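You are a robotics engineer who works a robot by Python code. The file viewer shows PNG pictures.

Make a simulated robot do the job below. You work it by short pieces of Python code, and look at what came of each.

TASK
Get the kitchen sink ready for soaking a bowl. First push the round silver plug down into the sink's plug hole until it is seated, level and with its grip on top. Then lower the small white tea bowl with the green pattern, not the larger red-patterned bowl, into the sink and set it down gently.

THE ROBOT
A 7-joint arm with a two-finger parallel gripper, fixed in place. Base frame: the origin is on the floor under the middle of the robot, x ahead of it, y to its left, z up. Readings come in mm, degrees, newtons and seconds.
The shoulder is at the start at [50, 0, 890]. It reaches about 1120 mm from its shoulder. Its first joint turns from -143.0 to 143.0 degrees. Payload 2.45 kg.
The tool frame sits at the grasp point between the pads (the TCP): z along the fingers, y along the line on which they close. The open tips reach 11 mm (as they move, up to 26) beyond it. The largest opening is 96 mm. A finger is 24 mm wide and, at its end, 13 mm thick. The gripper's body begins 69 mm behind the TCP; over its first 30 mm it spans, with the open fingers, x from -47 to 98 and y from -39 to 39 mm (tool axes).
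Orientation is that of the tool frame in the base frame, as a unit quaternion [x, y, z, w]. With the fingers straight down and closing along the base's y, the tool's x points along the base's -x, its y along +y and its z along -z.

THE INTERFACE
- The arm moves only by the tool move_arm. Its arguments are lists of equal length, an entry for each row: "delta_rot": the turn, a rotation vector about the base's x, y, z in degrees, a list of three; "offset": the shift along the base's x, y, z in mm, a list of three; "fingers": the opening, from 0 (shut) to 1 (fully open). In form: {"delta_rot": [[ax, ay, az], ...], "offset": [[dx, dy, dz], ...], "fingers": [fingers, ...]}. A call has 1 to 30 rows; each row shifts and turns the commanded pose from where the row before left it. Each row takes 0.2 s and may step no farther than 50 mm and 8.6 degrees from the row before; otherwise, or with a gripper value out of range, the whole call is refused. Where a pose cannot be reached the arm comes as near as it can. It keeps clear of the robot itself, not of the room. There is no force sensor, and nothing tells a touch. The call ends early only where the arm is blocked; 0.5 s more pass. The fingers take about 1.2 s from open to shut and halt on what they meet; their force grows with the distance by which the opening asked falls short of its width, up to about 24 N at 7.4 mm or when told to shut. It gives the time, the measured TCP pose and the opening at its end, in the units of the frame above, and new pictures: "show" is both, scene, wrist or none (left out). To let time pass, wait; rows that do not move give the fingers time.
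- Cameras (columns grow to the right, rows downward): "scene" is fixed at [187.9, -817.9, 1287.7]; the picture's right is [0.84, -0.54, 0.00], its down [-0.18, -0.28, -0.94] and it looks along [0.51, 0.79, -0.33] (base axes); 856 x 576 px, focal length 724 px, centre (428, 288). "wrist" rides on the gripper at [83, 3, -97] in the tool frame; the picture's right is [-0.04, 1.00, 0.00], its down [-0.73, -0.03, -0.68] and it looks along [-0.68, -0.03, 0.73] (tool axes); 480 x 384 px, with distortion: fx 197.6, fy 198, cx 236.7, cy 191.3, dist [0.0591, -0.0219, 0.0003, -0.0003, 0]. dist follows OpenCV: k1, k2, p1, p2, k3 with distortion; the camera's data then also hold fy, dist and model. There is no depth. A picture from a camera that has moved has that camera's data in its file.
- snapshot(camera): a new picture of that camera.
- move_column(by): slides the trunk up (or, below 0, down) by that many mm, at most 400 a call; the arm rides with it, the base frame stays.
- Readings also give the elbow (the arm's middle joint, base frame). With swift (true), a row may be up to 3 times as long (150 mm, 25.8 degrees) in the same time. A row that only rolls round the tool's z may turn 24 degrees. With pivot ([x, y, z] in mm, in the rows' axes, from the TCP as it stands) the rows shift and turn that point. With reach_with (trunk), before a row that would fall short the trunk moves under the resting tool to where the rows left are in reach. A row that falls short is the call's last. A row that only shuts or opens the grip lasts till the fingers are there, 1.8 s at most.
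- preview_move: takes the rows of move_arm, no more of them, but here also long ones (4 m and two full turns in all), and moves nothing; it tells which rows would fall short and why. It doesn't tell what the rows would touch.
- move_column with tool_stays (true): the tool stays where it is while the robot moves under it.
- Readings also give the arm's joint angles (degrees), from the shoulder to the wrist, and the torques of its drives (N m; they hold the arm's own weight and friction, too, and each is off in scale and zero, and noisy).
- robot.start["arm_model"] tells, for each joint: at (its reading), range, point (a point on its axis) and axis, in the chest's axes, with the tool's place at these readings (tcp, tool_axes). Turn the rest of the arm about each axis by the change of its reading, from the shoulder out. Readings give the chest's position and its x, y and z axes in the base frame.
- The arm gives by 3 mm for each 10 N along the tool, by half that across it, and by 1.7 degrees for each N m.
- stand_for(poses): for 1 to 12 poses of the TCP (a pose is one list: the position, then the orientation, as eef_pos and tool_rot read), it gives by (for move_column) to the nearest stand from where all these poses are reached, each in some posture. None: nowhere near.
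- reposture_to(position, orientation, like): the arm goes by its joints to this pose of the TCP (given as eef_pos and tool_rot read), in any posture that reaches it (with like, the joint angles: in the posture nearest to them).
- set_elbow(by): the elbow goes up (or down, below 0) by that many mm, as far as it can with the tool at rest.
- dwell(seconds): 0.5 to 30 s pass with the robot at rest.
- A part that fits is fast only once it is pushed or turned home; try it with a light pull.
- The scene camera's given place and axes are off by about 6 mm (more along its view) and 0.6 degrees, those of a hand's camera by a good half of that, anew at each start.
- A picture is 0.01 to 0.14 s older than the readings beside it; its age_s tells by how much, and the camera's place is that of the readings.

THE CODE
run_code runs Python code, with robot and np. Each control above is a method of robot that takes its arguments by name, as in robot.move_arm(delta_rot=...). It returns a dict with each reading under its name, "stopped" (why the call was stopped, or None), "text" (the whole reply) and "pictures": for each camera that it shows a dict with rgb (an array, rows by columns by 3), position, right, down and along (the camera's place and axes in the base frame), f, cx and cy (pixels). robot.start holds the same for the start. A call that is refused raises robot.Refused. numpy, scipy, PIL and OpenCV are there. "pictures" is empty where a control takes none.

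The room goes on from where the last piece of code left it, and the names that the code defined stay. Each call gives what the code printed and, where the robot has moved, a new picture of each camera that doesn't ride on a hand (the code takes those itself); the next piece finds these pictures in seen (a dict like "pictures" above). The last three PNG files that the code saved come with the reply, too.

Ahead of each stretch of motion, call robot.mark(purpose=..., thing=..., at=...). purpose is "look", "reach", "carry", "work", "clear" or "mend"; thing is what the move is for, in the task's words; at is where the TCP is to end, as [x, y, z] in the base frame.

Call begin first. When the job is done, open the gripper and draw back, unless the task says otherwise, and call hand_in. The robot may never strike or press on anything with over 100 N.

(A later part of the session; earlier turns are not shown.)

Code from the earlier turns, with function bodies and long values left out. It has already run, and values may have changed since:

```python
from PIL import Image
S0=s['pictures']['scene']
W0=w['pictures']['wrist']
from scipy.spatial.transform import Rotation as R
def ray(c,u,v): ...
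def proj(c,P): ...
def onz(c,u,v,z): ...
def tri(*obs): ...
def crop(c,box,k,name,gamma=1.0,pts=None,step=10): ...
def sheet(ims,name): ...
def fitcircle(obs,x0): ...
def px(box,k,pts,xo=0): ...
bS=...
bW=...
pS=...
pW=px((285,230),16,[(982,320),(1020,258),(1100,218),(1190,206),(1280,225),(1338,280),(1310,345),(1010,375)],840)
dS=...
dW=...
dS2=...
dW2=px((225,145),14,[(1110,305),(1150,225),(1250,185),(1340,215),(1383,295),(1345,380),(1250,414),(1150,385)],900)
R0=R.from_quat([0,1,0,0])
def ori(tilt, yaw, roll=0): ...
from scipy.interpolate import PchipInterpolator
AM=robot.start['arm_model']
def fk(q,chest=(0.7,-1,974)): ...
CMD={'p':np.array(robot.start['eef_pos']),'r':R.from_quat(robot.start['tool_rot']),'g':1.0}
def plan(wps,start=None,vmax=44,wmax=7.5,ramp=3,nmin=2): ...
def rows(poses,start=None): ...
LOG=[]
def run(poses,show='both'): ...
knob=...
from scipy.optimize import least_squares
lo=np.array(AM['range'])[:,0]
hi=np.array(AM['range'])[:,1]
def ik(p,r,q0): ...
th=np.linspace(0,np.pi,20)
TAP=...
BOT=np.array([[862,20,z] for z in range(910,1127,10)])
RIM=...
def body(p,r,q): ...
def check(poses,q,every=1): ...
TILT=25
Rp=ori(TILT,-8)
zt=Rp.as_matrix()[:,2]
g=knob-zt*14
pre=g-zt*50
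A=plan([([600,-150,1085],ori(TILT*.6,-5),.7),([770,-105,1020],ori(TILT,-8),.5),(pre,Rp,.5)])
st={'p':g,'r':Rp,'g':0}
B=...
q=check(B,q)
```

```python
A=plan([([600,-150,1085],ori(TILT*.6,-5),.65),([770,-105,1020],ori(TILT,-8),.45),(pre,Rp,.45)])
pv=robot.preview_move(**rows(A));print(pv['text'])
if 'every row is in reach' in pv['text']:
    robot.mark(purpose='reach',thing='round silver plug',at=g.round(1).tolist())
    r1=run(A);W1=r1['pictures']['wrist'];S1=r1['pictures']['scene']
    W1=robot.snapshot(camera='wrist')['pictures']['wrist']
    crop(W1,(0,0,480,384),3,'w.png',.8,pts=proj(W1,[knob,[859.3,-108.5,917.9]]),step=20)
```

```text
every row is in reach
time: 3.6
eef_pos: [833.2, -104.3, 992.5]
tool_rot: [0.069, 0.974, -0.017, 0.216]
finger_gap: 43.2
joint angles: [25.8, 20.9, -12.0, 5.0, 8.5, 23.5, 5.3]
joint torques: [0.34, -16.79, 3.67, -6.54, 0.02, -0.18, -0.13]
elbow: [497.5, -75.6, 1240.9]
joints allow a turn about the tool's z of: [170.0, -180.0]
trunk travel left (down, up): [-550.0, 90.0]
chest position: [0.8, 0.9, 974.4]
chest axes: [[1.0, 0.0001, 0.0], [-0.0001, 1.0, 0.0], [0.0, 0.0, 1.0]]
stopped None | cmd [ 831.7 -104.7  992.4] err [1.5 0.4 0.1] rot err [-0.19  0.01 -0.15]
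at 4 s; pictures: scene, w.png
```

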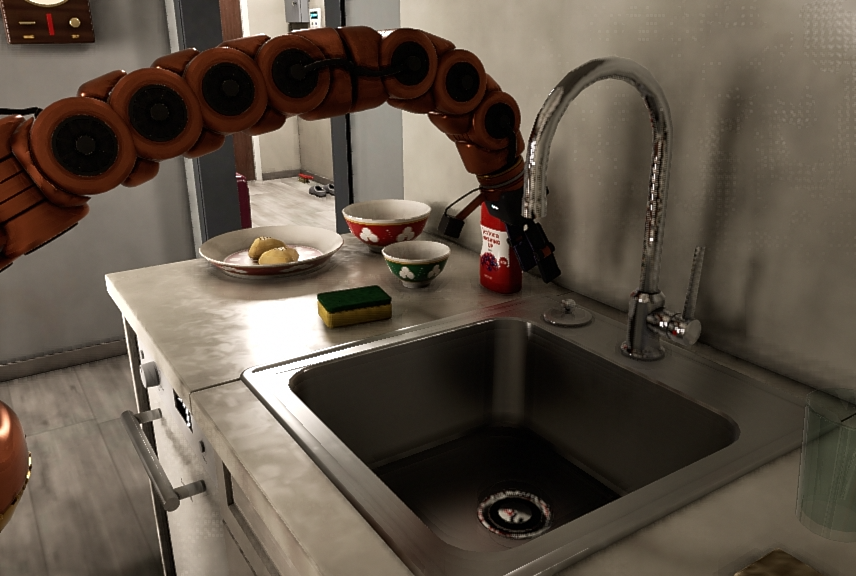

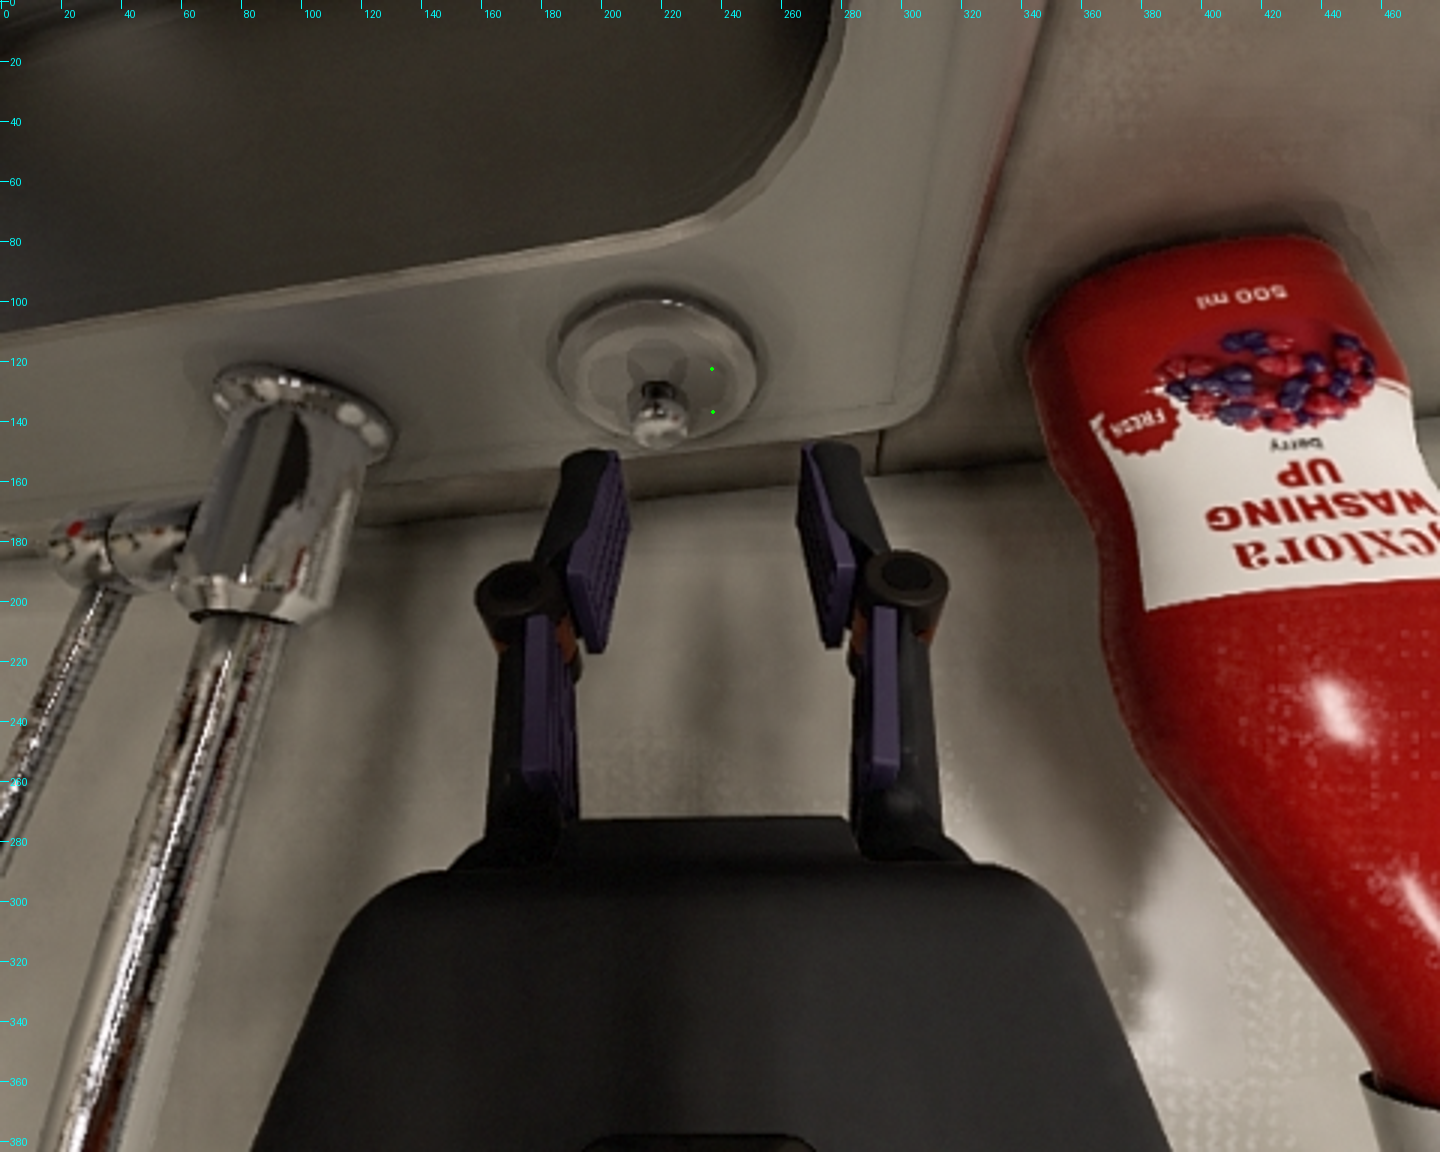

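```python
S1b=robot.snapshot(camera='scene')['pictures']['scene']
sheet([crop(S0,(515,255,605,340),6,None,.7),crop(S1,(515,255,605,340),6,None,.7),crop(S1b,(515,255,605,340),6,None,.7)],'a.png')
sheet([crop(S1b,(535,285,605,335),12,None,.7),crop(W1,(175,90,265,160),10,None,.8)],'b.png')
d=np.abs(S1b['rgb'].astype(int)-S0['rgb']).sum(2);Image.fromarray(np.clip(d*2,0,255).astype(np.uint8)).save('c.png')
```

```text
at 4 s; pictures: a.png, b.png, c.png
```

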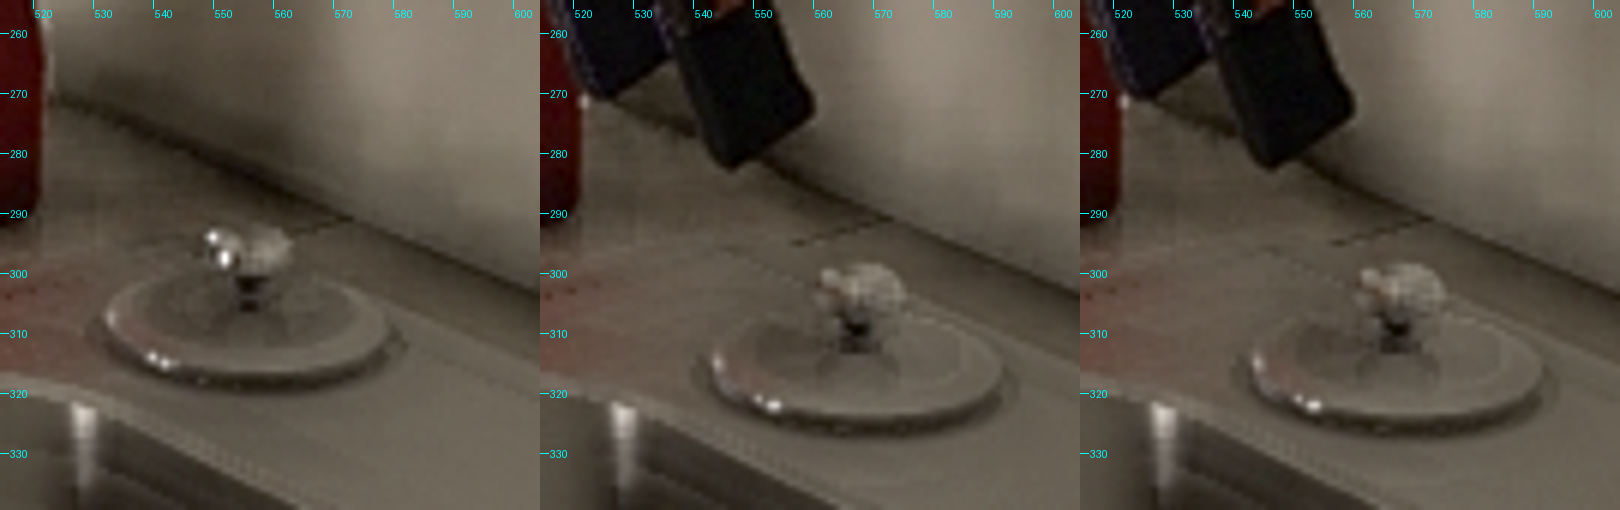

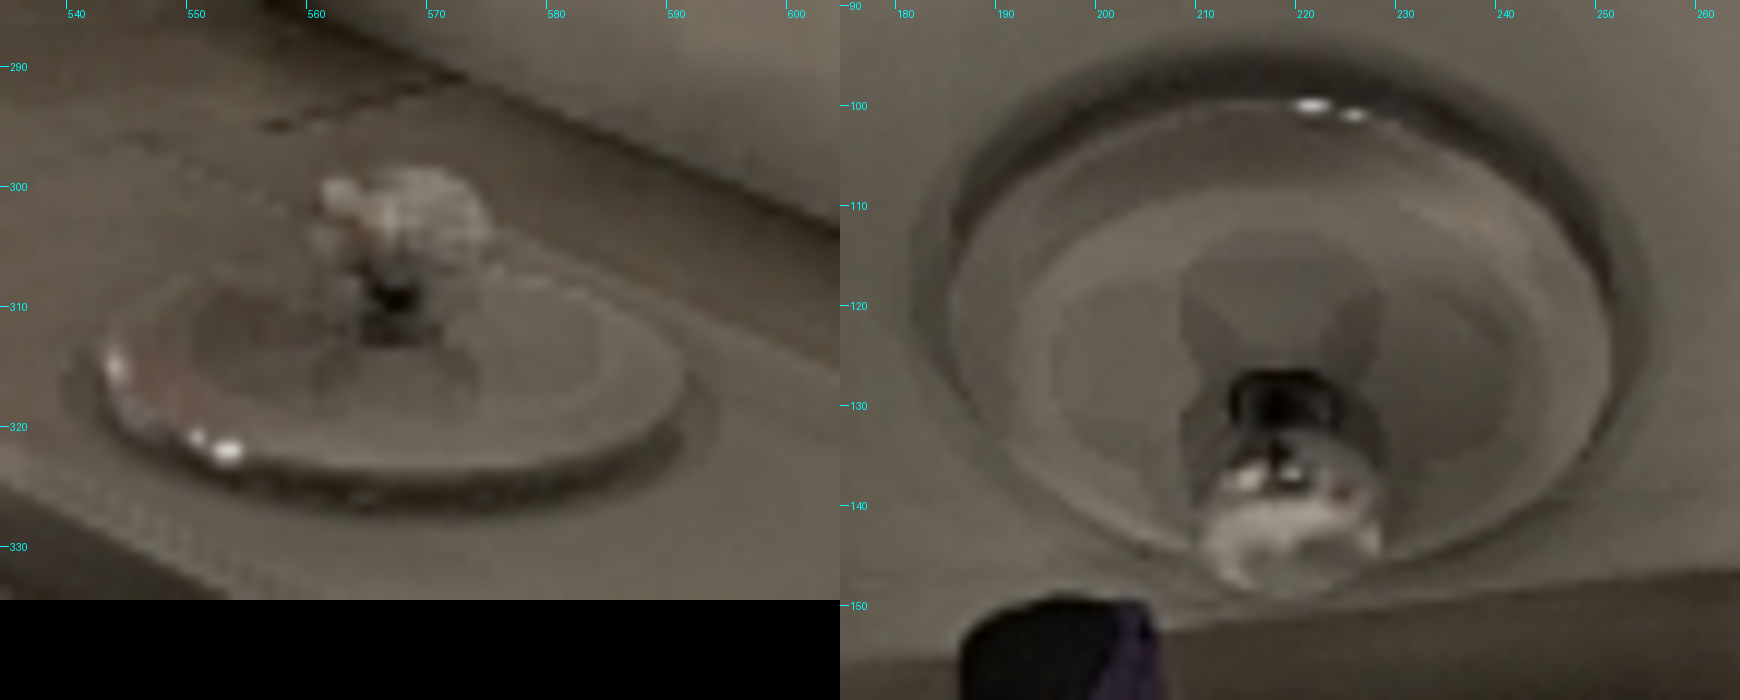

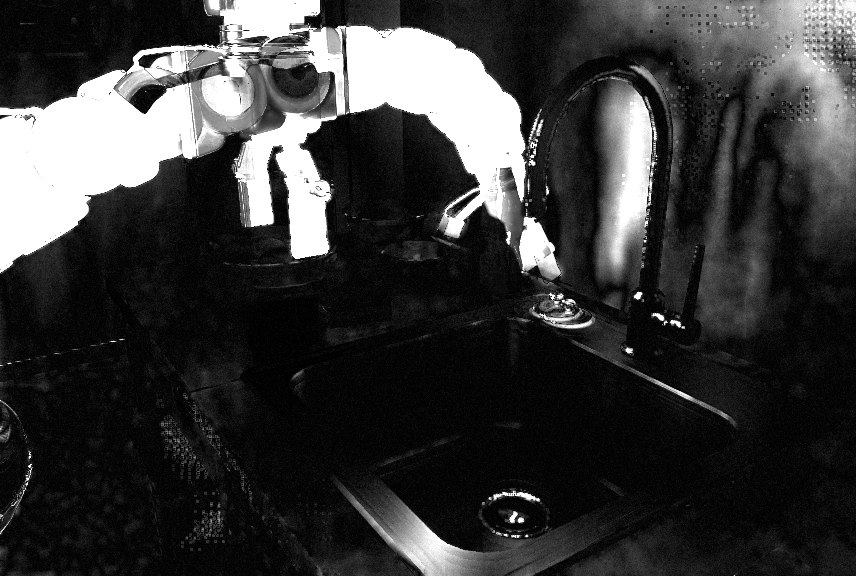

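```python
pS1=px((535,285),12,[(108,362),(135,310),(195,275),(560,283),(640,322),(686,380),(650,430),(560,462),(440,471),(320,466),(225,450),(140,410)])
pW1=px((175,90),10,[(950,290),(975,215),(1050,152),(1150,112),(1250,99),(1350,112),(1460,158),(1550,228),(1600,300),(1612,370),(1585,450),(1520,515),(1430,552),(1140,545),(1050,495),(990,420)],840)
print('disc',fitcircle([(S1b,pS1),(W1,pW1)],[857,-128,917,33]))
kS=px((535,285),12,[(400,210)])[0];kW=px((175,90),10,[(1291,512)],840)[0]
print('knob',tri((S1b,*kS),(W1,*kW)))
sS=px((535,285),12,[(395,312)])[0];sW=px((175,90),10,[(1280,410)],840)[0]
print('stem foot',tri((S1b,*sS),(W1,*sW)))
print('tap base', tri((S0,643,350),(W1,101,138)))
def toolpts(res,P):
    return np.array(res['eef_pos'])+R.from_quat(res['tool_rot']).apply(P)
h=43.2/2
P=[[x,y,z] for x in(12,-12) for y in(-h,h) for z in (25,0,-15)]
P2=[[x,y,25] for x in(12,-12) for y in(-h,h,-h-13,h+13)]
sheet([crop(W1,(170,135,305,230),7,None,.6,pts=proj(W1,toolpts(r1,P))),crop(S1b,(505,225,575,295),10,None,.5,pts=proj(S1b,toolpts(r1,P2)))],'a.png')
print({a:b for a,b in W1.items() if a!='rgb'})
```

```text
disc (array([ 867.5, -127.8,  912.3,   32.1]), np.float64(1.06))
knob (array([ 865.3, -126.2,  930.8]), [0.0, 0.0])
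stem foot (array([ 864.9, -127.3,  918.9]), [0.4, 0.4])
tap base (array([ 870.3, -259.9,  906.4]), [0.8, 0.8])
{'position': array([ 717.7,  -85. , 1044.4]), 'right': array([0.1781, 0.9839, 0.0144]), 'down': array([ 0.3715, -0.0807,  0.925 ]), 'along': array([ 0.9112, -0.1594, -0.3799]), 'f': 197.6, 'cx': 236.7, 'cy': 191.3, 'fy': 198.0, 'dist': array([ 0.0591, -0.0219,  0.0003, -0.0003,  0.    ]), 'model': 'radial', 'age_s': 0.081}
at 4 s; pictures: a.png
```

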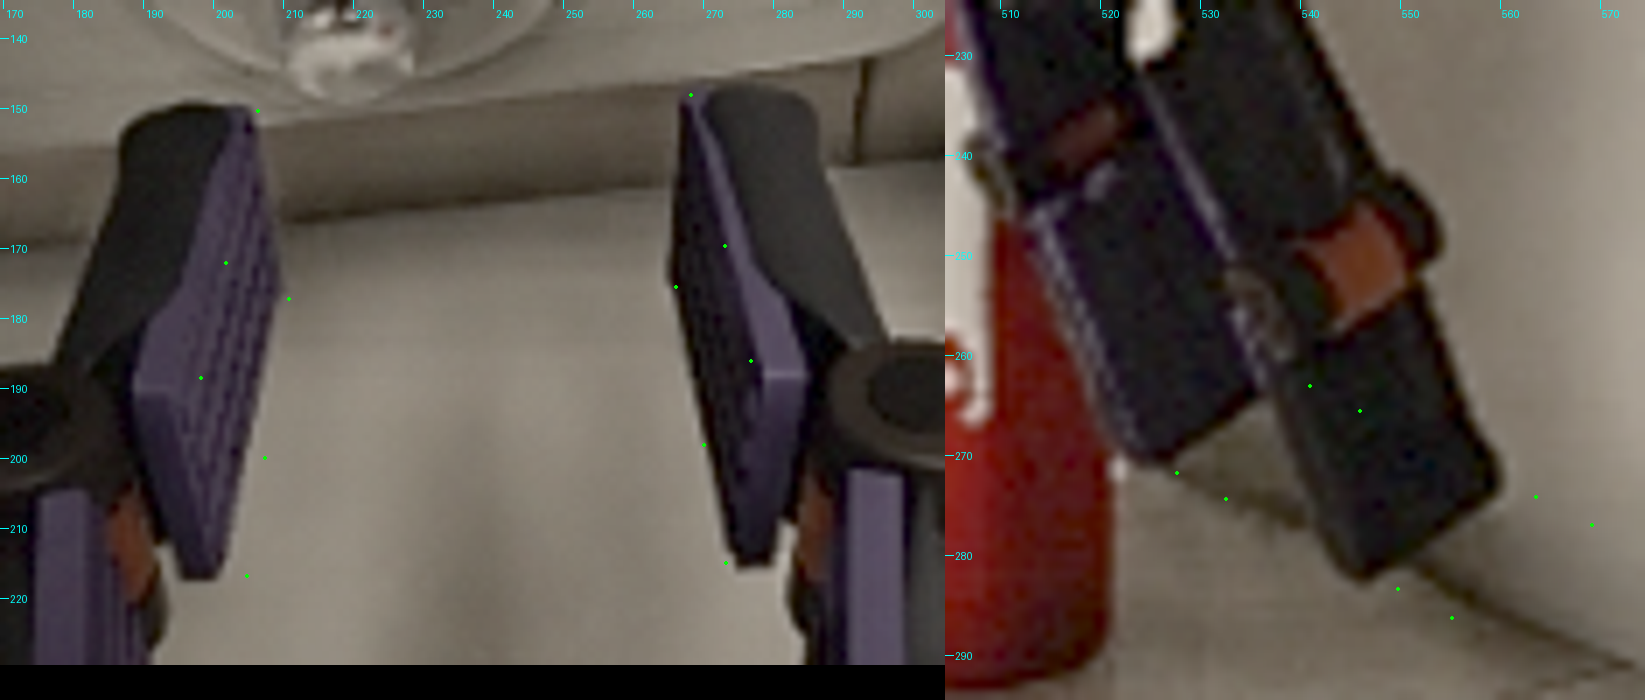

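```python
r0=robot.start
h=95.9/2
P2=[[x,y,11] for x in(12,-12) for y in(-h,h,-h-13,h+13)]
sheet([crop(S0,(225,170,345,270),7,None,.5,pts=proj(S0,toolpts(r0,P2))),crop(S0,(195,0,345,90),5,None,.6,pts=proj(S0,toolpts(r0,[[0,0,z] for z in range(-160,-60,10)])))],'a.png')
sheet([crop(S1b,(610,280,710,370),6,None,.7),crop(W1,(0,110,140,230),6,None,.7)],'b.png')
sheet([crop(S1b,(470,235,590,330),7,None,.7),crop(W1,(260,100,480,220),4,None,.7)],'c.png')
```

```text
at 4 s; pictures: a.png, b.png, c.png
```

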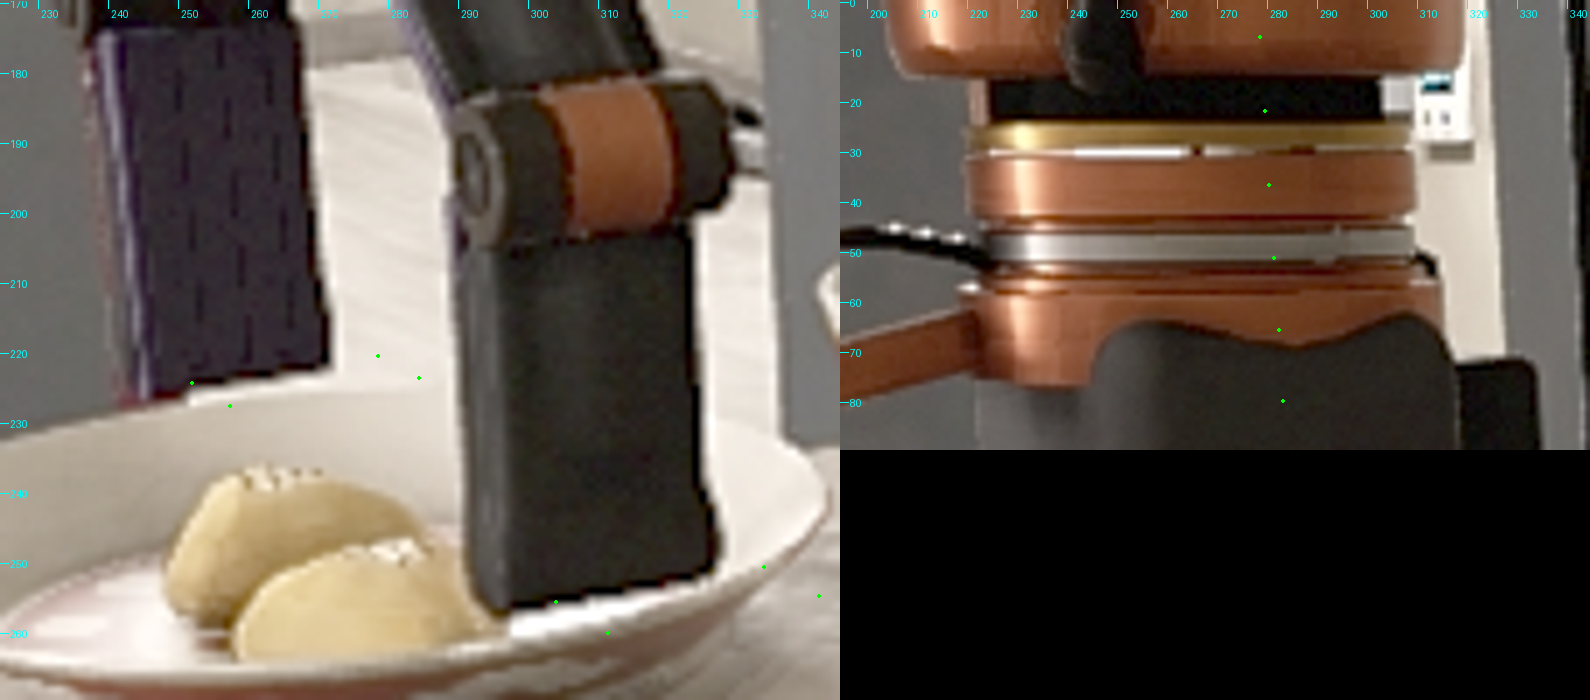

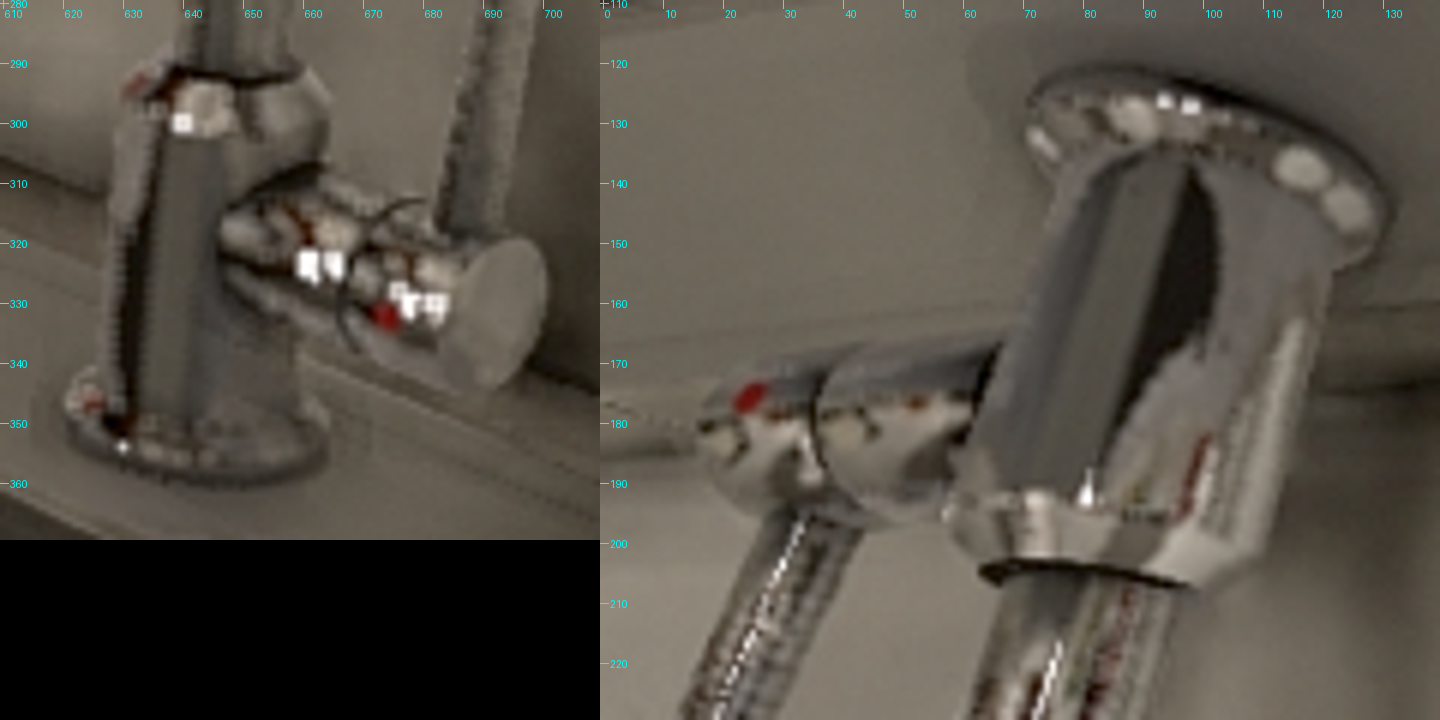

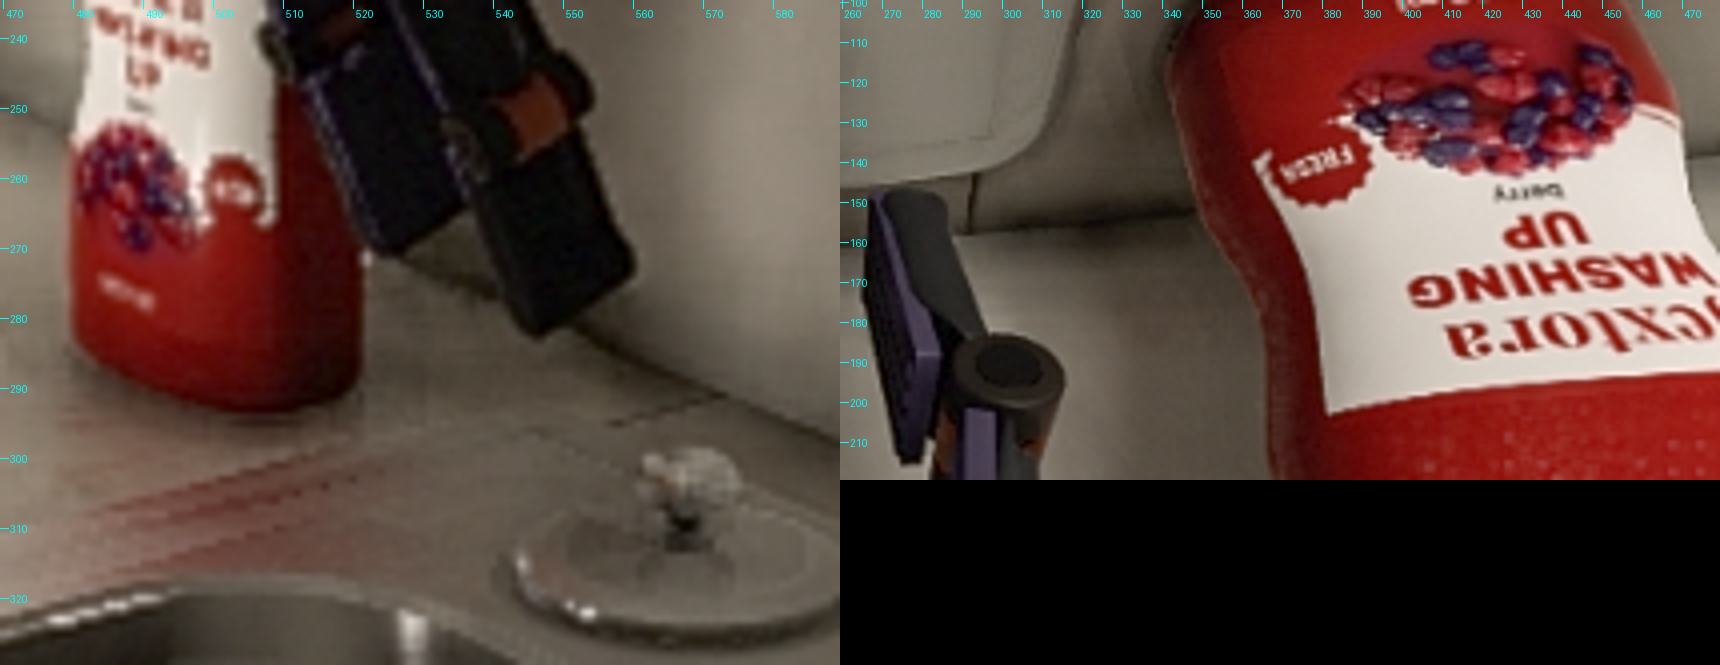

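```python
def corr(c,x):
    B=np.array([c['right'],c['down'],c['along']]).T
    U,_,Vt=np.linalg.svd(B);B=U@Vt
    B2=B@R.from_rotvec(np.radians(x[3:6])).as_matrix()
    d=dict(c);d.update(position=c['position']+B@x[:3],right=B2[:,0],down=B2[:,1],along=B2[:,2]);return d
def cc(c,X): return corr(c,X[6:12] if 'dist' in c else X[:6])
known=[(S0,toolpts(r0,[0,48,11]),(258.3,224.3),1),(S0,toolpts(r0,[0,-59,11]),(311.7,255),1),
 (S1b,toolpts(r1,[0,-32.6,25.7]),(553.4,278.5),1),(S1b,toolpts(r1,[12,21.6,25.7]),(525.5,271.8),1.2),
 (W1,toolpts(r1,[12,0,25.7]),(236.0,148.4),.7),(W1,toolpts(r1,[-12,0,25.7]),(237.4,174.5),1.5)]
knownu=[(S0,toolpts(r0,[0,0,-140]),264.9,.7)]
feats={'dot':[(S1b,673.5,332.2),(W1,24.5,175.5)],'seam':[(S1b,573.3,291.2),(W1,292.7,157)],'lab':[(S1b,508.8,266.8),(W1,363.3,139)],
 'ml':[(S1b,487.6,276.5),(W1,413.5,98.5)],'fresh':[(S1b,502.8,261.3),(W1,379.3,139.3)],'knob':[(S1b,*kS),(W1,*kW)],'stem':[(S1b,*sS),(W1,*sW)],
 'knob0':[(S0,555.7,296.3),(W0,305.6,253.6)],'dome':[(S0,514,511.5),(W0,249.3,165.8)],'seamf':[(S0,191,392.5),(W0,411,43)]}
tS=px((610,280),6,[(66,410),(90,455),(160,480),(240,485),(310,470),(330,440)]);tW=px((0,110),6,[(1027,120),(1050,80),(1110,63),(1200,78),(1300,115),(1375,175),(1395,220)],600)
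circs={'bowl':([(S0,bS),(W0,bW)],[753,95,970,52.7]),'disc0':([(S0,pS),(W0,pW)],[859,-108,918,33]),'disc':([(S1b,pS1),(W1,pW1)],[867,-128,912,32]),
 'ring':([(S0,dS),(W0,dW)],[665,-265,747,44]),'black':([(S0,dS2),(W0,dW2)],[666,-265,747,30]),'tap':([(S1b,tS),(W1,tW)],[870,-260,906,27])}
def circres(c,pts,x):
    out=[]
    for u,v in pts:
        P=onz(c,u,v,x[2]);d=P[:2]-x[:2];a=np.arctan2(d[1],d[0])
        t=a+np.linspace(-.35,.35,15);uv=proj(c,np.c_[x[0]+x[3]*np.cos(t),x[1]+x[3]*np.sin(t),x[2]+0*t])
        i=int(np.clip(np.linalg.norm(uv-[u,v],axis=1).argmin(),1,13));tg=uv[i+1]-uv[i-1];tg/=np.linalg.norm(tg);e=np.array([u,v])-uv[i]
        out.append(tg[0]*e[1]-tg[1]*e[0])
    return np.array(out)
def BA(X0=None,extra=None):
    fn=list(feats);cn=list(circs)
    x0=np.r_[np.zeros(12) if X0 is None else X0,np.concatenate([tri(*feats[k])[0] for k in fn]),np.concatenate([circs[k][1] for k in cn])]
    def un(x):
        return {k:x[12+3*i:15+3*i] for i,k in enumerate(fn)},{k:x[12+3*len(fn)+4*i:16+3*len(fn)+4*i] for i,k in enumerate(cn)}
    def f(x):
        cache={}
        def C(c):
            if id(c) not in cache:cache[id(c)]=cc(c,x)
            return cache[id(c)]
        F,Ci=un(x);r=[x[:12]/np.array([4,4,7,.45,.45,.45,2,2,3,.25,.25,.25])]
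        for c,P,uv,s in known:r.append((proj(C(c),P)[0]-uv)/s)
        for c,P,u,s in knownu:r.append([(proj(C(c),P)[0,0]-u)/s])
        for k in fn:
            for c,u,v in feats[k]:r.append((proj(C(c),F[k])[0]-[u,v])/1.0)
        for k in cn:
            for c,pts in circs[k][0]:r.append(circres(C(c),pts,Ci[k])/1.2)
        r.append([(F['knob'][2]-F['knob0'][2])/.5,(Ci['disc'][2]-Ci['disc0'][2])/.5,(Ci['disc'][3]-Ci['disc0'][3])/.5])
        if extra:r.append(extra(F,Ci))
        return np.concatenate(r)
    s=least_squares(f,x0,loss='soft_l1',x_scale=1.0,max_nfev=25)
    F,Ci=un(s.x);print('cams',s.x[:12].round(2),'rms',np.sqrt(np.mean(s.fun**2)).round(2))
    print('known res',s.fun[12:12+2*len(known)+len(knownu)].round(1))
    sd=np.sqrt(np.diag(np.linalg.inv(s.jac.T@s.jac)));Fs,Cs=un(sd)
    for k in F:print(k,F[k].round(1),'+-',Fs[k].round(1))
    for k in Ci:print(k,Ci[k].round(1),'+-',Cs[k].round(1))
    return s.x[:12],F,Ci
X,F,Ci=BA()
```

```text
cams [ 8.18 -0.25  0.88 -0.22  0.14  0.44  0.71  0.37 -0.54 -0.08  0.02  0.04] rms 0.35
known res [ 0.3 -0.1  0.2  0.1  0.3 -0.4 -0.2 -0.3  0.1 -0.5 -0.   0.4 -0.1]
dot [ 860.  -322.5  950.4] +- [1.6 1.8 1.4]
seam [967.8 -47.5 896.6] +- [3.5 1.8 2.3]
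lab [871.1  -4.9 944. ] +- [3.9 2.7 2.5]
ml [859.5  31.  920.6] +- [4.6 4.2 3.8]
fresh [863.3   1.5 951.5] +- [4.3 3.1 2.7]
knob [ 877.2 -128.7  922.9] +- [2.1 1.1 1.6]
stem [ 876.3 -129.8  910.8] +- [2.  1.1 1.7]
knob0 [ 880.2 -100.9  922.9] +- [3.6 3.2 1.7]
dome [ 676.1 -264.9  739.7] +- [3.7 3.6 4.5]
seamf [367.9 -52.1 897. ] +- [1.6 3.6 3.1]
bowl [780.8 119.5 954.8  55.1] +- [4.9 6.3 2.9 1. ]
disc0 [882.3 -99.7 904.8  34. ] +- [2.3 2.  1.3 0.5]
disc [ 877.3 -129.8  904.9   34. ] +- [1.5 0.7 1.2 0.4]
ring [ 677.4 -263.8  736.7   44.8] +- [2.6 2.4 3.3 0.6]
black [ 678.  -264.7  736.9   30.7] +- [2.8 2.7 3.5 0.6]
tap [ 877.9 -265.2  899.9   28.1] +- [1.6 1.4 1.3 0.7]
at 4 s; pictures: none, as the robot has not moved
```

```python
knob=F['knob'].copy()
M=Rp.as_matrix()
g=knob-M@np.array([1,0,26-7.5])
print(g)
for t in (22,25,28):
    Rt=ori(t,-8);gt=knob-Rt.as_matrix()@np.array([1,0,18.5])
    print(t,robot.preview_move(**rows([(gt-Rt.as_matrix()[:,2]*18,Rt,.45),(gt,Rt,.45),(gt+[-4,0,22],Rt,0)]))['text'])
A=plan([(g-M[:,2]*36+[0,2,0],Rp,.45),(g-M[:,2]*18,Rp,.45)],vmax=25,ramp=2)
pv=robot.preview_move(**rows(A));print(len(A),pv['text'])
if 'every row is in reach' in pv['text']:
    robot.mark(purpose='reach',thing='round silver plug',at=g.round(1).tolist())
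    r2=run(A);W2=robot.snapshot(camera='wrist')['pictures']['wrist'];S2=robot.snapshot(camera='scene')['pictures']['scene']
    t=np.linspace(0,2*np.pi,36,endpoint=False)
    def circ(x): return np.c_[x[0]+x[3]*np.cos(t),x[1]+x[3]*np.sin(t),x[2]+0*t]
    pp=np.r_[[knob,F['stem']],circ(Ci['disc'])]
    sheet([crop(W2,(180,100,295,200),8,None,.7,pts=proj(cc(W2,X),pp)),crop(S2,(530,260,605,335),10,None,.6,pts=proj(cc(S2,X),pp))],'a.png')
```

```text
[ 870.3149944  -127.71817309  940.1050573 ]
22 would fall short: row 3 (row 3: the arm can't take that pose from this posture; short by 23.0 mm and 0.0 degrees; the last pose is in reach with the trunk moved by 50.0 mm; with reach_with the robot looks for a place from which the rows are in reach)
25 every row is in reach
28 every row is in reach
4 every row is in reach
time: 4.8
eef_pos: [862.5, -125.2, 956.5]
tool_rot: [0.069, 0.974, -0.016, 0.215]
finger_gap: 43.2
joint angles: [24.5, 25.5, -10.3, -0.2, 2.7, 26.2, 4.7]
joint torques: [0.33, -16.82, 1.66, -5.93, -0.23, -0.24, -0.07]
elbow: [524.6, -96.3, 1176.5]
joints allow a turn about the tool's z of: [180.0, -170.0]
trunk travel left (down, up): [-550.0, 90.0]
chest position: [0.7, 0.9, 974.4]
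chest axes: [[1.0, 0.0, 0.0001], [0.0, 1.0, 0.0], [-0.0001, 0.0, 1.0]]
stopped None | cmd [ 862.8 -126.7  956.4] err [-0.3  1.5  0.1] rot err [-0.07  0.11 -0.12]
at 5 s; pictures: scene, a.png
```

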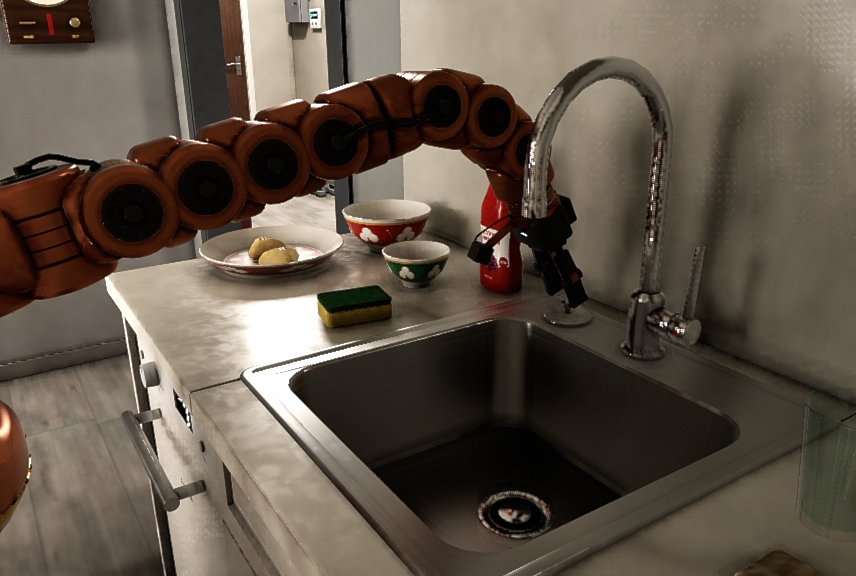

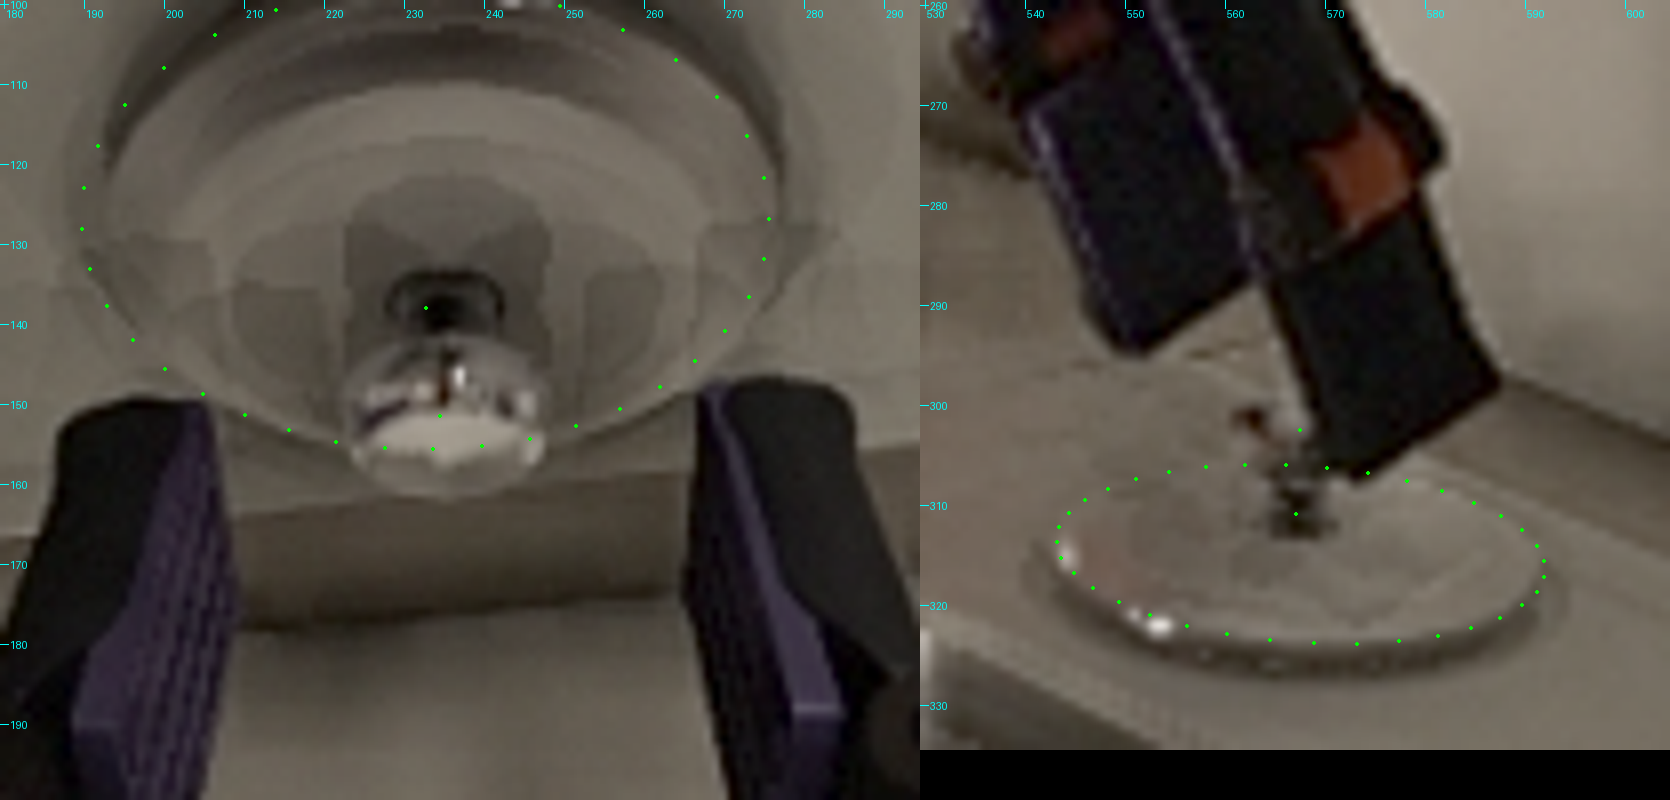

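```python
feats['knob'].append((W2,*px((180,100),8,[(445,414)])[0]))
feats['stem'].append((W2,*px((180,100),8,[(444,305)])[0]))
known.append((S2,toolpts(r2,[0,-32.6,25.7]),px((530,260),10,[(1428,435)],920)[0],1))
known.append((S2,toolpts(r2,[12,21.6,25.7]),px((530,260),10,[(1128,360)],920)[0],1.2))
X,F,Ci=BA(X)
print('wrist only',tri((cc(W1,X),*kW),(cc(W2,X),*feats['knob'][-1][1:])))
def intool(res,P): return R.from_quat(res['tool_rot']).inv().apply(np.array(P)-res['eef_pos'])
print('knob in tool',intool(r2,F['knob']), 'stem',intool(r2,F['stem']))
# apparent widths -> distance ratio
w1=(1384-1196)/10;w2=(548-341)/8;D1=(1612-950)/10;D2=(778-104)/8
for P,a,b in((F['knob'],w1,w2),(Ci['disc'][:3],D1,D2)):
    z1=(P-cc(W1,X)['position'])@W1['along'];z2=(P-cc(W2,X)['position'])@W2['along'];print(z1,z2,a*z1/197.6,b*z2/197.6)
```

```text
cams [ 8.23 -0.05  1.71 -0.2   0.11  0.47  0.6   0.32 -0.55 -0.06  0.06  0.06] rms 0.37
known res [ 0.4 -0.1  0.4  0.1  0.8 -0.4  0.1 -0.2  0.1 -0.3 -0.   0.5 -1.   0.4
 -0.3  0.2 -0.2]
dot [ 859.7 -321.9  950.3] +- [1.5 1.7 1.3]
seam [966.9 -47.4 896.9] +- [3.3 1.8 2.1]
lab [870.2  -5.3 944.5] +- [3.8 2.6 2.4]
ml [858.7  30.6 921.2] +- [4.6 4.1 3.7]
fresh [862.3   1.  952. ] +- [4.1 3.  2.5]
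knob [ 876.6 -128.2  923. ] +- [1.9 0.8 1.4]
stem [ 876.4 -128.6  910.6] +- [2.  1.  1.6]
knob0 [ 879.6 -100.6  923. ] +- [3.4 3.1 1.4]
dome [ 675.6 -264.5  740.1] +- [3.7 3.6 4.4]
seamf [367.7 -52.1 897.4] +- [1.6 3.6 3.1]
bowl [780.3 119.5 955.1  55. ] +- [4.8 6.4 2.8 1. ]
disc0 [881.6 -99.5 905.1  33.9] +- [2.2 2.  1.2 0.5]
disc [ 876.8 -129.6  905.1   33.9] +- [1.4 0.7 1.  0.4]
ring [ 676.8 -263.4  737.1   44.7] +- [2.6 2.4 3.2 0.6]
black [ 677.5 -264.3  737.4   30.7] +- [2.8 2.7 3.4 0.6]
tap [ 877.6 -264.7  899.9   28. ] +- [1.5 1.3 1.2 0.7]
wrist only (array([ 872.9, -127.4,  925.5]), [0.0, 0.0])
knob in tool [ 1.00129536 -0.96085604 36.42516699] stem [ 6.43371794 -1.34362073 47.65391722]
198.37903479025783 153.02198113296177 18.874118694619675 20.037670859389603
205.61451712255422 160.24163594860994 68.88502547324438 68.32164893051815
at 5 s; pictures: none, as the robot has not moved
```

```python
g=CMD['p']+M@np.array([0,-0.7,17.3])
robot.mark(purpose='reach',thing='round silver plug',at=g.round(1).tolist())
A=[(CMD['p']+(g-CMD['p'])*f,Rp,gg) for f,gg in((.45,.42),(.85,.38),(1,.34))]+[(g,Rp,0.0)]
r3=run(A);W3=robot.snapshot(camera='wrist')['pictures']['wrist'];S3=robot.snapshot(camera='scene')['pictures']['scene']
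pp=np.r_[[F['knob'],F['stem']],circ(Ci['disc'])]
sheet([crop(W3,(175,100,300,210),7,None,.7,pts=proj(cc(W3,X),pp)),crop(S3,(530,260,605,335),10,None,.6,pts=proj(cc(S3,X),pp))],'a.png')
```

```text
time: 6.3
eef_pos: [870.3, -128.2, 939.8]
tool_rot: [0.07, 0.974, -0.016, 0.215]
finger_gap: 20.1
joint angles: [23.6, 26.8, -9.7, -1.4, 1.3, 26.6, 4.5]
joint torques: [1.05, -17.7, 1.69, -4.77, -0.2, -0.37, -0.11]
elbow: [531.5, -97.3, 1157.8]
joints allow a turn about the tool's z of: [180.0, -170.0]
trunk travel left (down, up): [-550.0, 90.0]
chest position: [0.8, 0.9, 974.4]
chest axes: [[1.0, 0.0001, 0.0], [-0.0001, 1.0, -0.0001], [0.0, 0.0001, 1.0]]
stopped None | cmd [ 869.9 -128.4  940.7] err [ 0.4  0.2 -0.9] rot err [-0.05  0.11 -0.23]
at 6 s; pictures: scene, a.png
```

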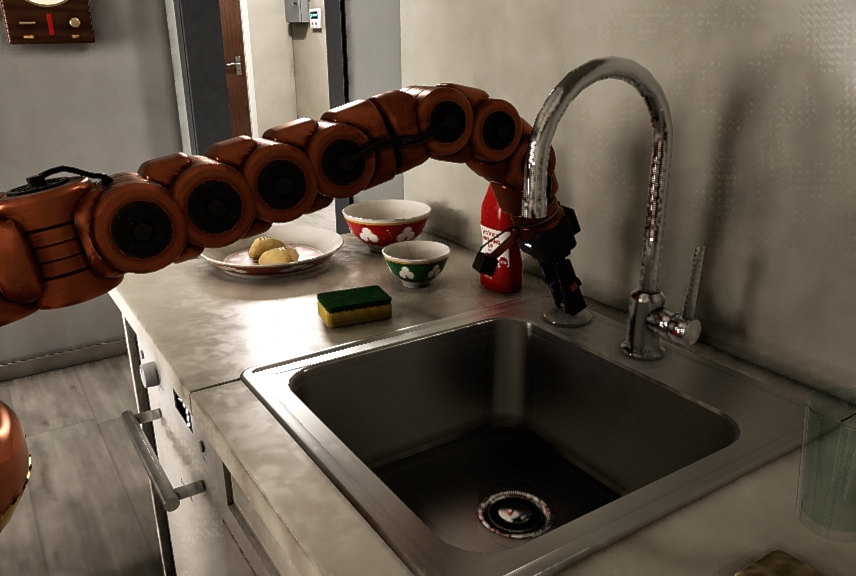

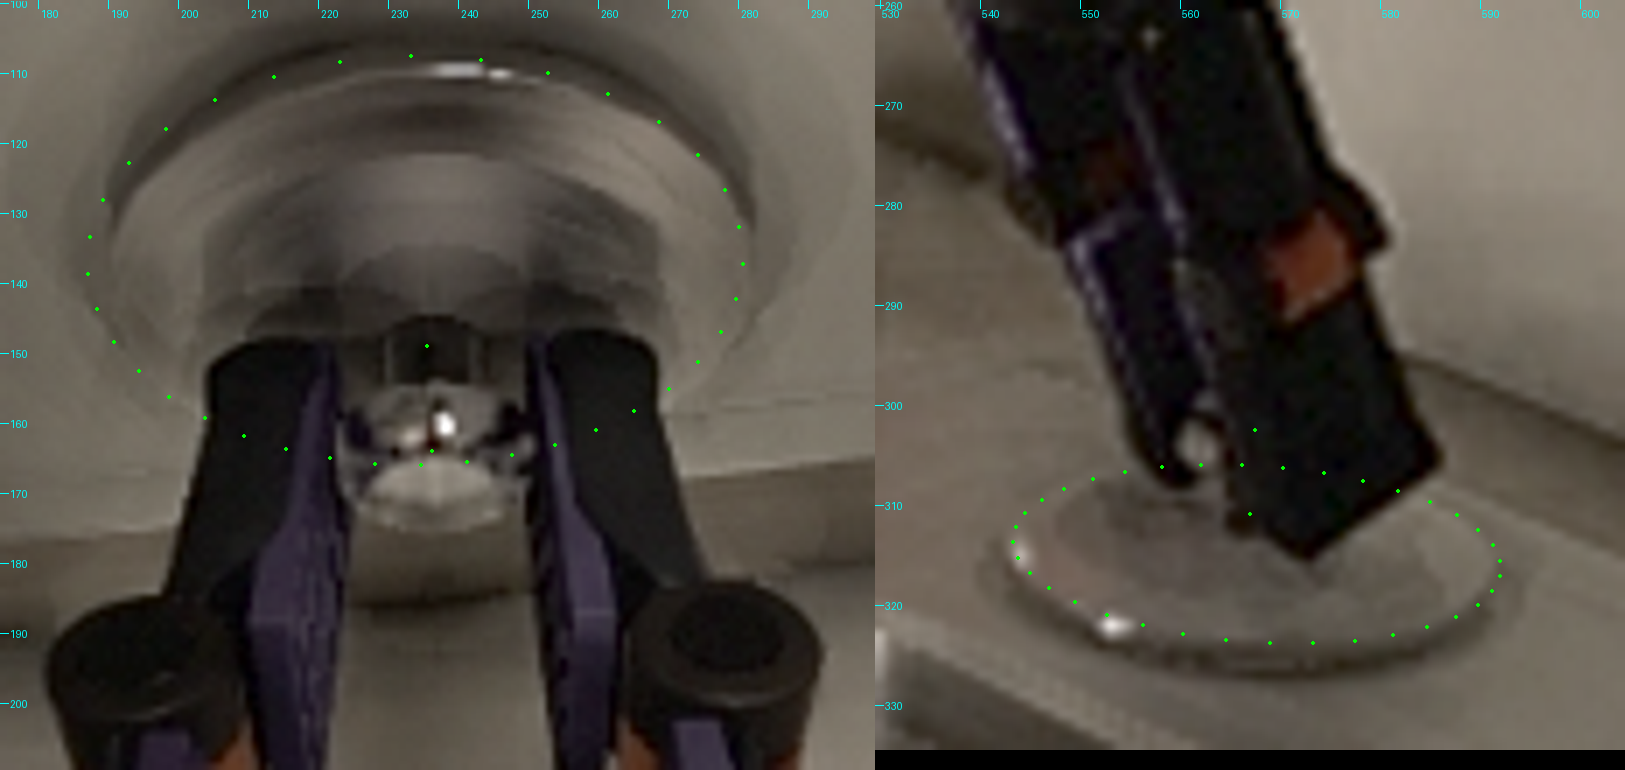

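```python
Sc=cc(S0,X)
for n,(u,v) in dict(spout=(535,217),top=(612,58),col=(660,130)).items():
    o,d=ray(Sc,u,v); print(n,(o+d*(-265-o[1])/d[1]).round())
for n,(u,v) in dict(inner_nl=(290,380),inner_left=(400,346),inner_fl=(515,318),inner_far=(640,376),inner_fr=(738,433),inner_right=(620,498),inner_nr=(490,552),inner_near=(370,468)).items():
    print(n,onz(Sc,u,v,900).round())
TAP=np.r_[[[877,-265,z] for z in range(900,1165,10)],np.c_[783+94*np.cos(th),-265+0*th,1155+94*np.sin(th)],[[689,-265,z] for z in range(1100,1165,10)]]
BOT=np.array([[885,32,z] for z in range(900,1120,10)])
RIM=np.r_[[[465,y,900] for y in range(-460,-85,10)],[[x,-82,900] for x in range(465,825,10)],[[825,y,900] for y in range(-460,-85,10)],[[x,-458,900] for x in range(465,825,10)],[[368,y,897] for y in range(-600,300,10)]]
plug_t=intool(r3,[876.3,-128.8,900]);print('plug base in tool',plug_t)
Rd=ori(TILT,-20)
drain=np.array([677,-264,737.3])
seat=drain-Rd.apply(plug_t);print('seat tcp',seat)
B=plan([(g+[-5,0,20],Rp,0),([820,-138,968],ori(TILT,-9),0),([745,-165,950],ori(TILT,-13),0),([690,-215,895],ori(TILT,-18),0),(seat+[0,0,70],Rd,0)],vmax=38,ramp=3)
q=check(B,np.array(r3['joint angles']))
pv=robot.preview_move(**rows(B));print(len(B),pv['text'])
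```

```text
spout [ 688. -265. 1102.]
top [ 784. -265. 1257.]
col [ 870. -265. 1177.]
inner_nl [473. -91. 900.]
inner_left [630. -80. 900.]
inner_fl [815. -88. 900.]
inner_far [ 821. -312.  900.]
inner_fr [ 805. -454.  900.]
inner_right [ 625. -464.  900.]
inner_nr [ 487. -456.  900.]
inner_near [ 464. -302.  900.]
plug base in tool [11.2930143   0.30808184 38.63641952]
seat tcp [ 671.16860374 -262.20539918  777.08912195]
0 [ 869. -128.  951.] q [ 9. 24.  0. -1.  0. 25. -1.] e 59.3 tap,bottle,rim [82. 78. 70.] elbow [ 454.  -65. 1115.]
1 [ 855. -130.  964.] q [ 9. 23.  0. -1.  0. 26. -1.] e 49.9 tap,bottle,rim [80. 84. 83.] elbow [ 453.  -67. 1125.]
2 [ 824. -137.  968.] q [10. 23.  0. -1.  0. 28. -1.] e 29.8 tap,bottle,rim [ 70. 103.  90.] elbow [ 452.  -73. 1133.]
3 [ 788. -147.  964.] q [11. 23.  0. -1.  0. 30. -1.] e 7.5 tap,bottle,rim [ 56. 130.  95.] elbow [ 450.  -81. 1137.]
4 [ 755. -160.  954.] q [11. 19.  1.  6. -1. 25. -1.] e 0.0 tap,bottle,rim [ 46. 160.  90.] elbow [ 437.  -88. 1208.]
5 [ 726. -177.  938.] q [12. 18.  2. 10. -2. 21. -1.] e 0.0 tap,bottle,rim [ 41. 191.  82.] elbow [ 426.  -98. 1236.]
6 [ 704. -197.  916.] q [14. 18.  2. 12. -3. 19. -0.] e 0.0 tap,bottle,rim [ 37. 220.  74.] elbow [ 421. -112. 1239.]
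7 [ 688. -219.  891.] q [15. 18.  3. 12. -3. 17. -1.] e 0.0 tap,bottle,rim [ 35. 246.  75.] elbow [ 419. -128. 1231.]
8 [ 677. -240.  869.] q [17. 19.  3. 12. -3. 16. -3.] e 0.0 tap,bottle,rim [ 37. 268.  63.] elbow [ 417. -143. 1217.]
9 [ 673. -255.  854.] q [18. 19.  4. 12. -2. 16. -5.] e 0.0 tap,bottle,rim [ 41. 282.  56.] elbow [ 416. -154. 1205.]
10 [ 671. -262.  847.] q [19. 20.  4. 12. -2. 16. -5.] e 0.0 tap,bottle,rim [ 43. 289.  54.] elbow [ 416. -159. 1198.]
11 every row is in reach
at 6 s; pictures: scene
```

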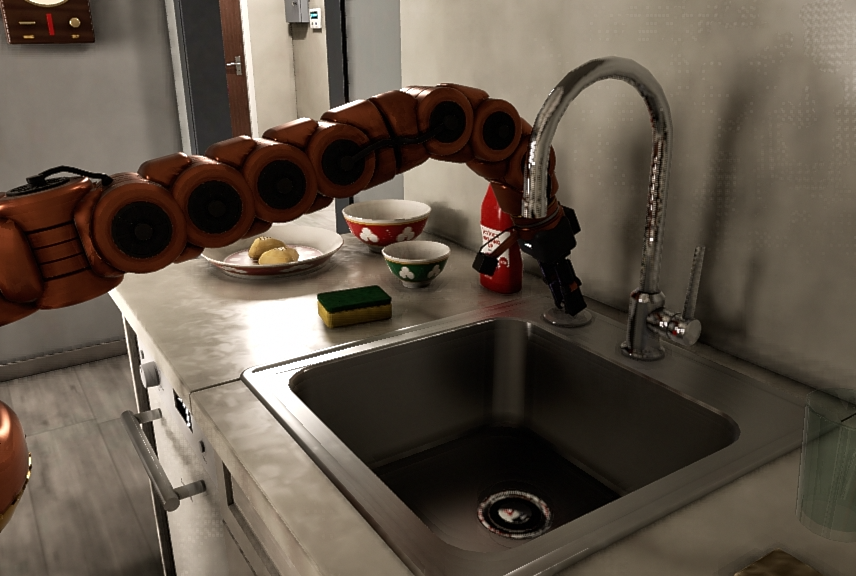

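```python
robot.mark(purpose='carry',thing='round silver plug',at=seat.round(1).tolist())
r4=run(B);W4=robot.snapshot(camera='wrist')['pictures']['wrist'];S4=robot.snapshot(camera='scene')['pictures']['scene']
pp=np.r_[[F['dome']],circ(Ci['ring']),circ(Ci['black'])]
crop(W4,(0,0,480,384),3,'w.png',.7,step=20)
sheet([crop(W4,(175,50,300,190),7,None,.7,pts=proj(cc(W4,X),pp)),crop(S4,(465,390,570,550),6,None,.6,pts=proj(cc(S4,X),pp))],'a.png')
```

```text
time: 9.1
eef_pos: [671.0, -261.6, 847.3]
tool_rot: [0.169, 0.962, -0.037, 0.211]
finger_gap: 20.1
joint angles: [35.6, 15.5, -12.5, 21.0, 34.6, 8.5, -22.0]
joint torques: [0.38, -15.65, 4.57, -6.07, 0.37, -0.34, -0.13]
elbow: [430.2, -141.3, 1235.1]
joints allow a turn about the tool's z of: [190.0, -180.0]
trunk travel left (down, up): [-550.0, 90.0]
chest position: [0.2, 0.4, 975.8]
chest axes: [[1.0, 0.0001, 0.0], [-0.0001, 1.0, -0.0001], [0.0, 0.0001, 1.0]]
stopped None | cmd [ 671.2 -262.2  847.1] err [-0.2  0.6  0.2] rot err [0.1  0.24 0.07]
at 9 s; pictures: scene, w.png, a.png
```

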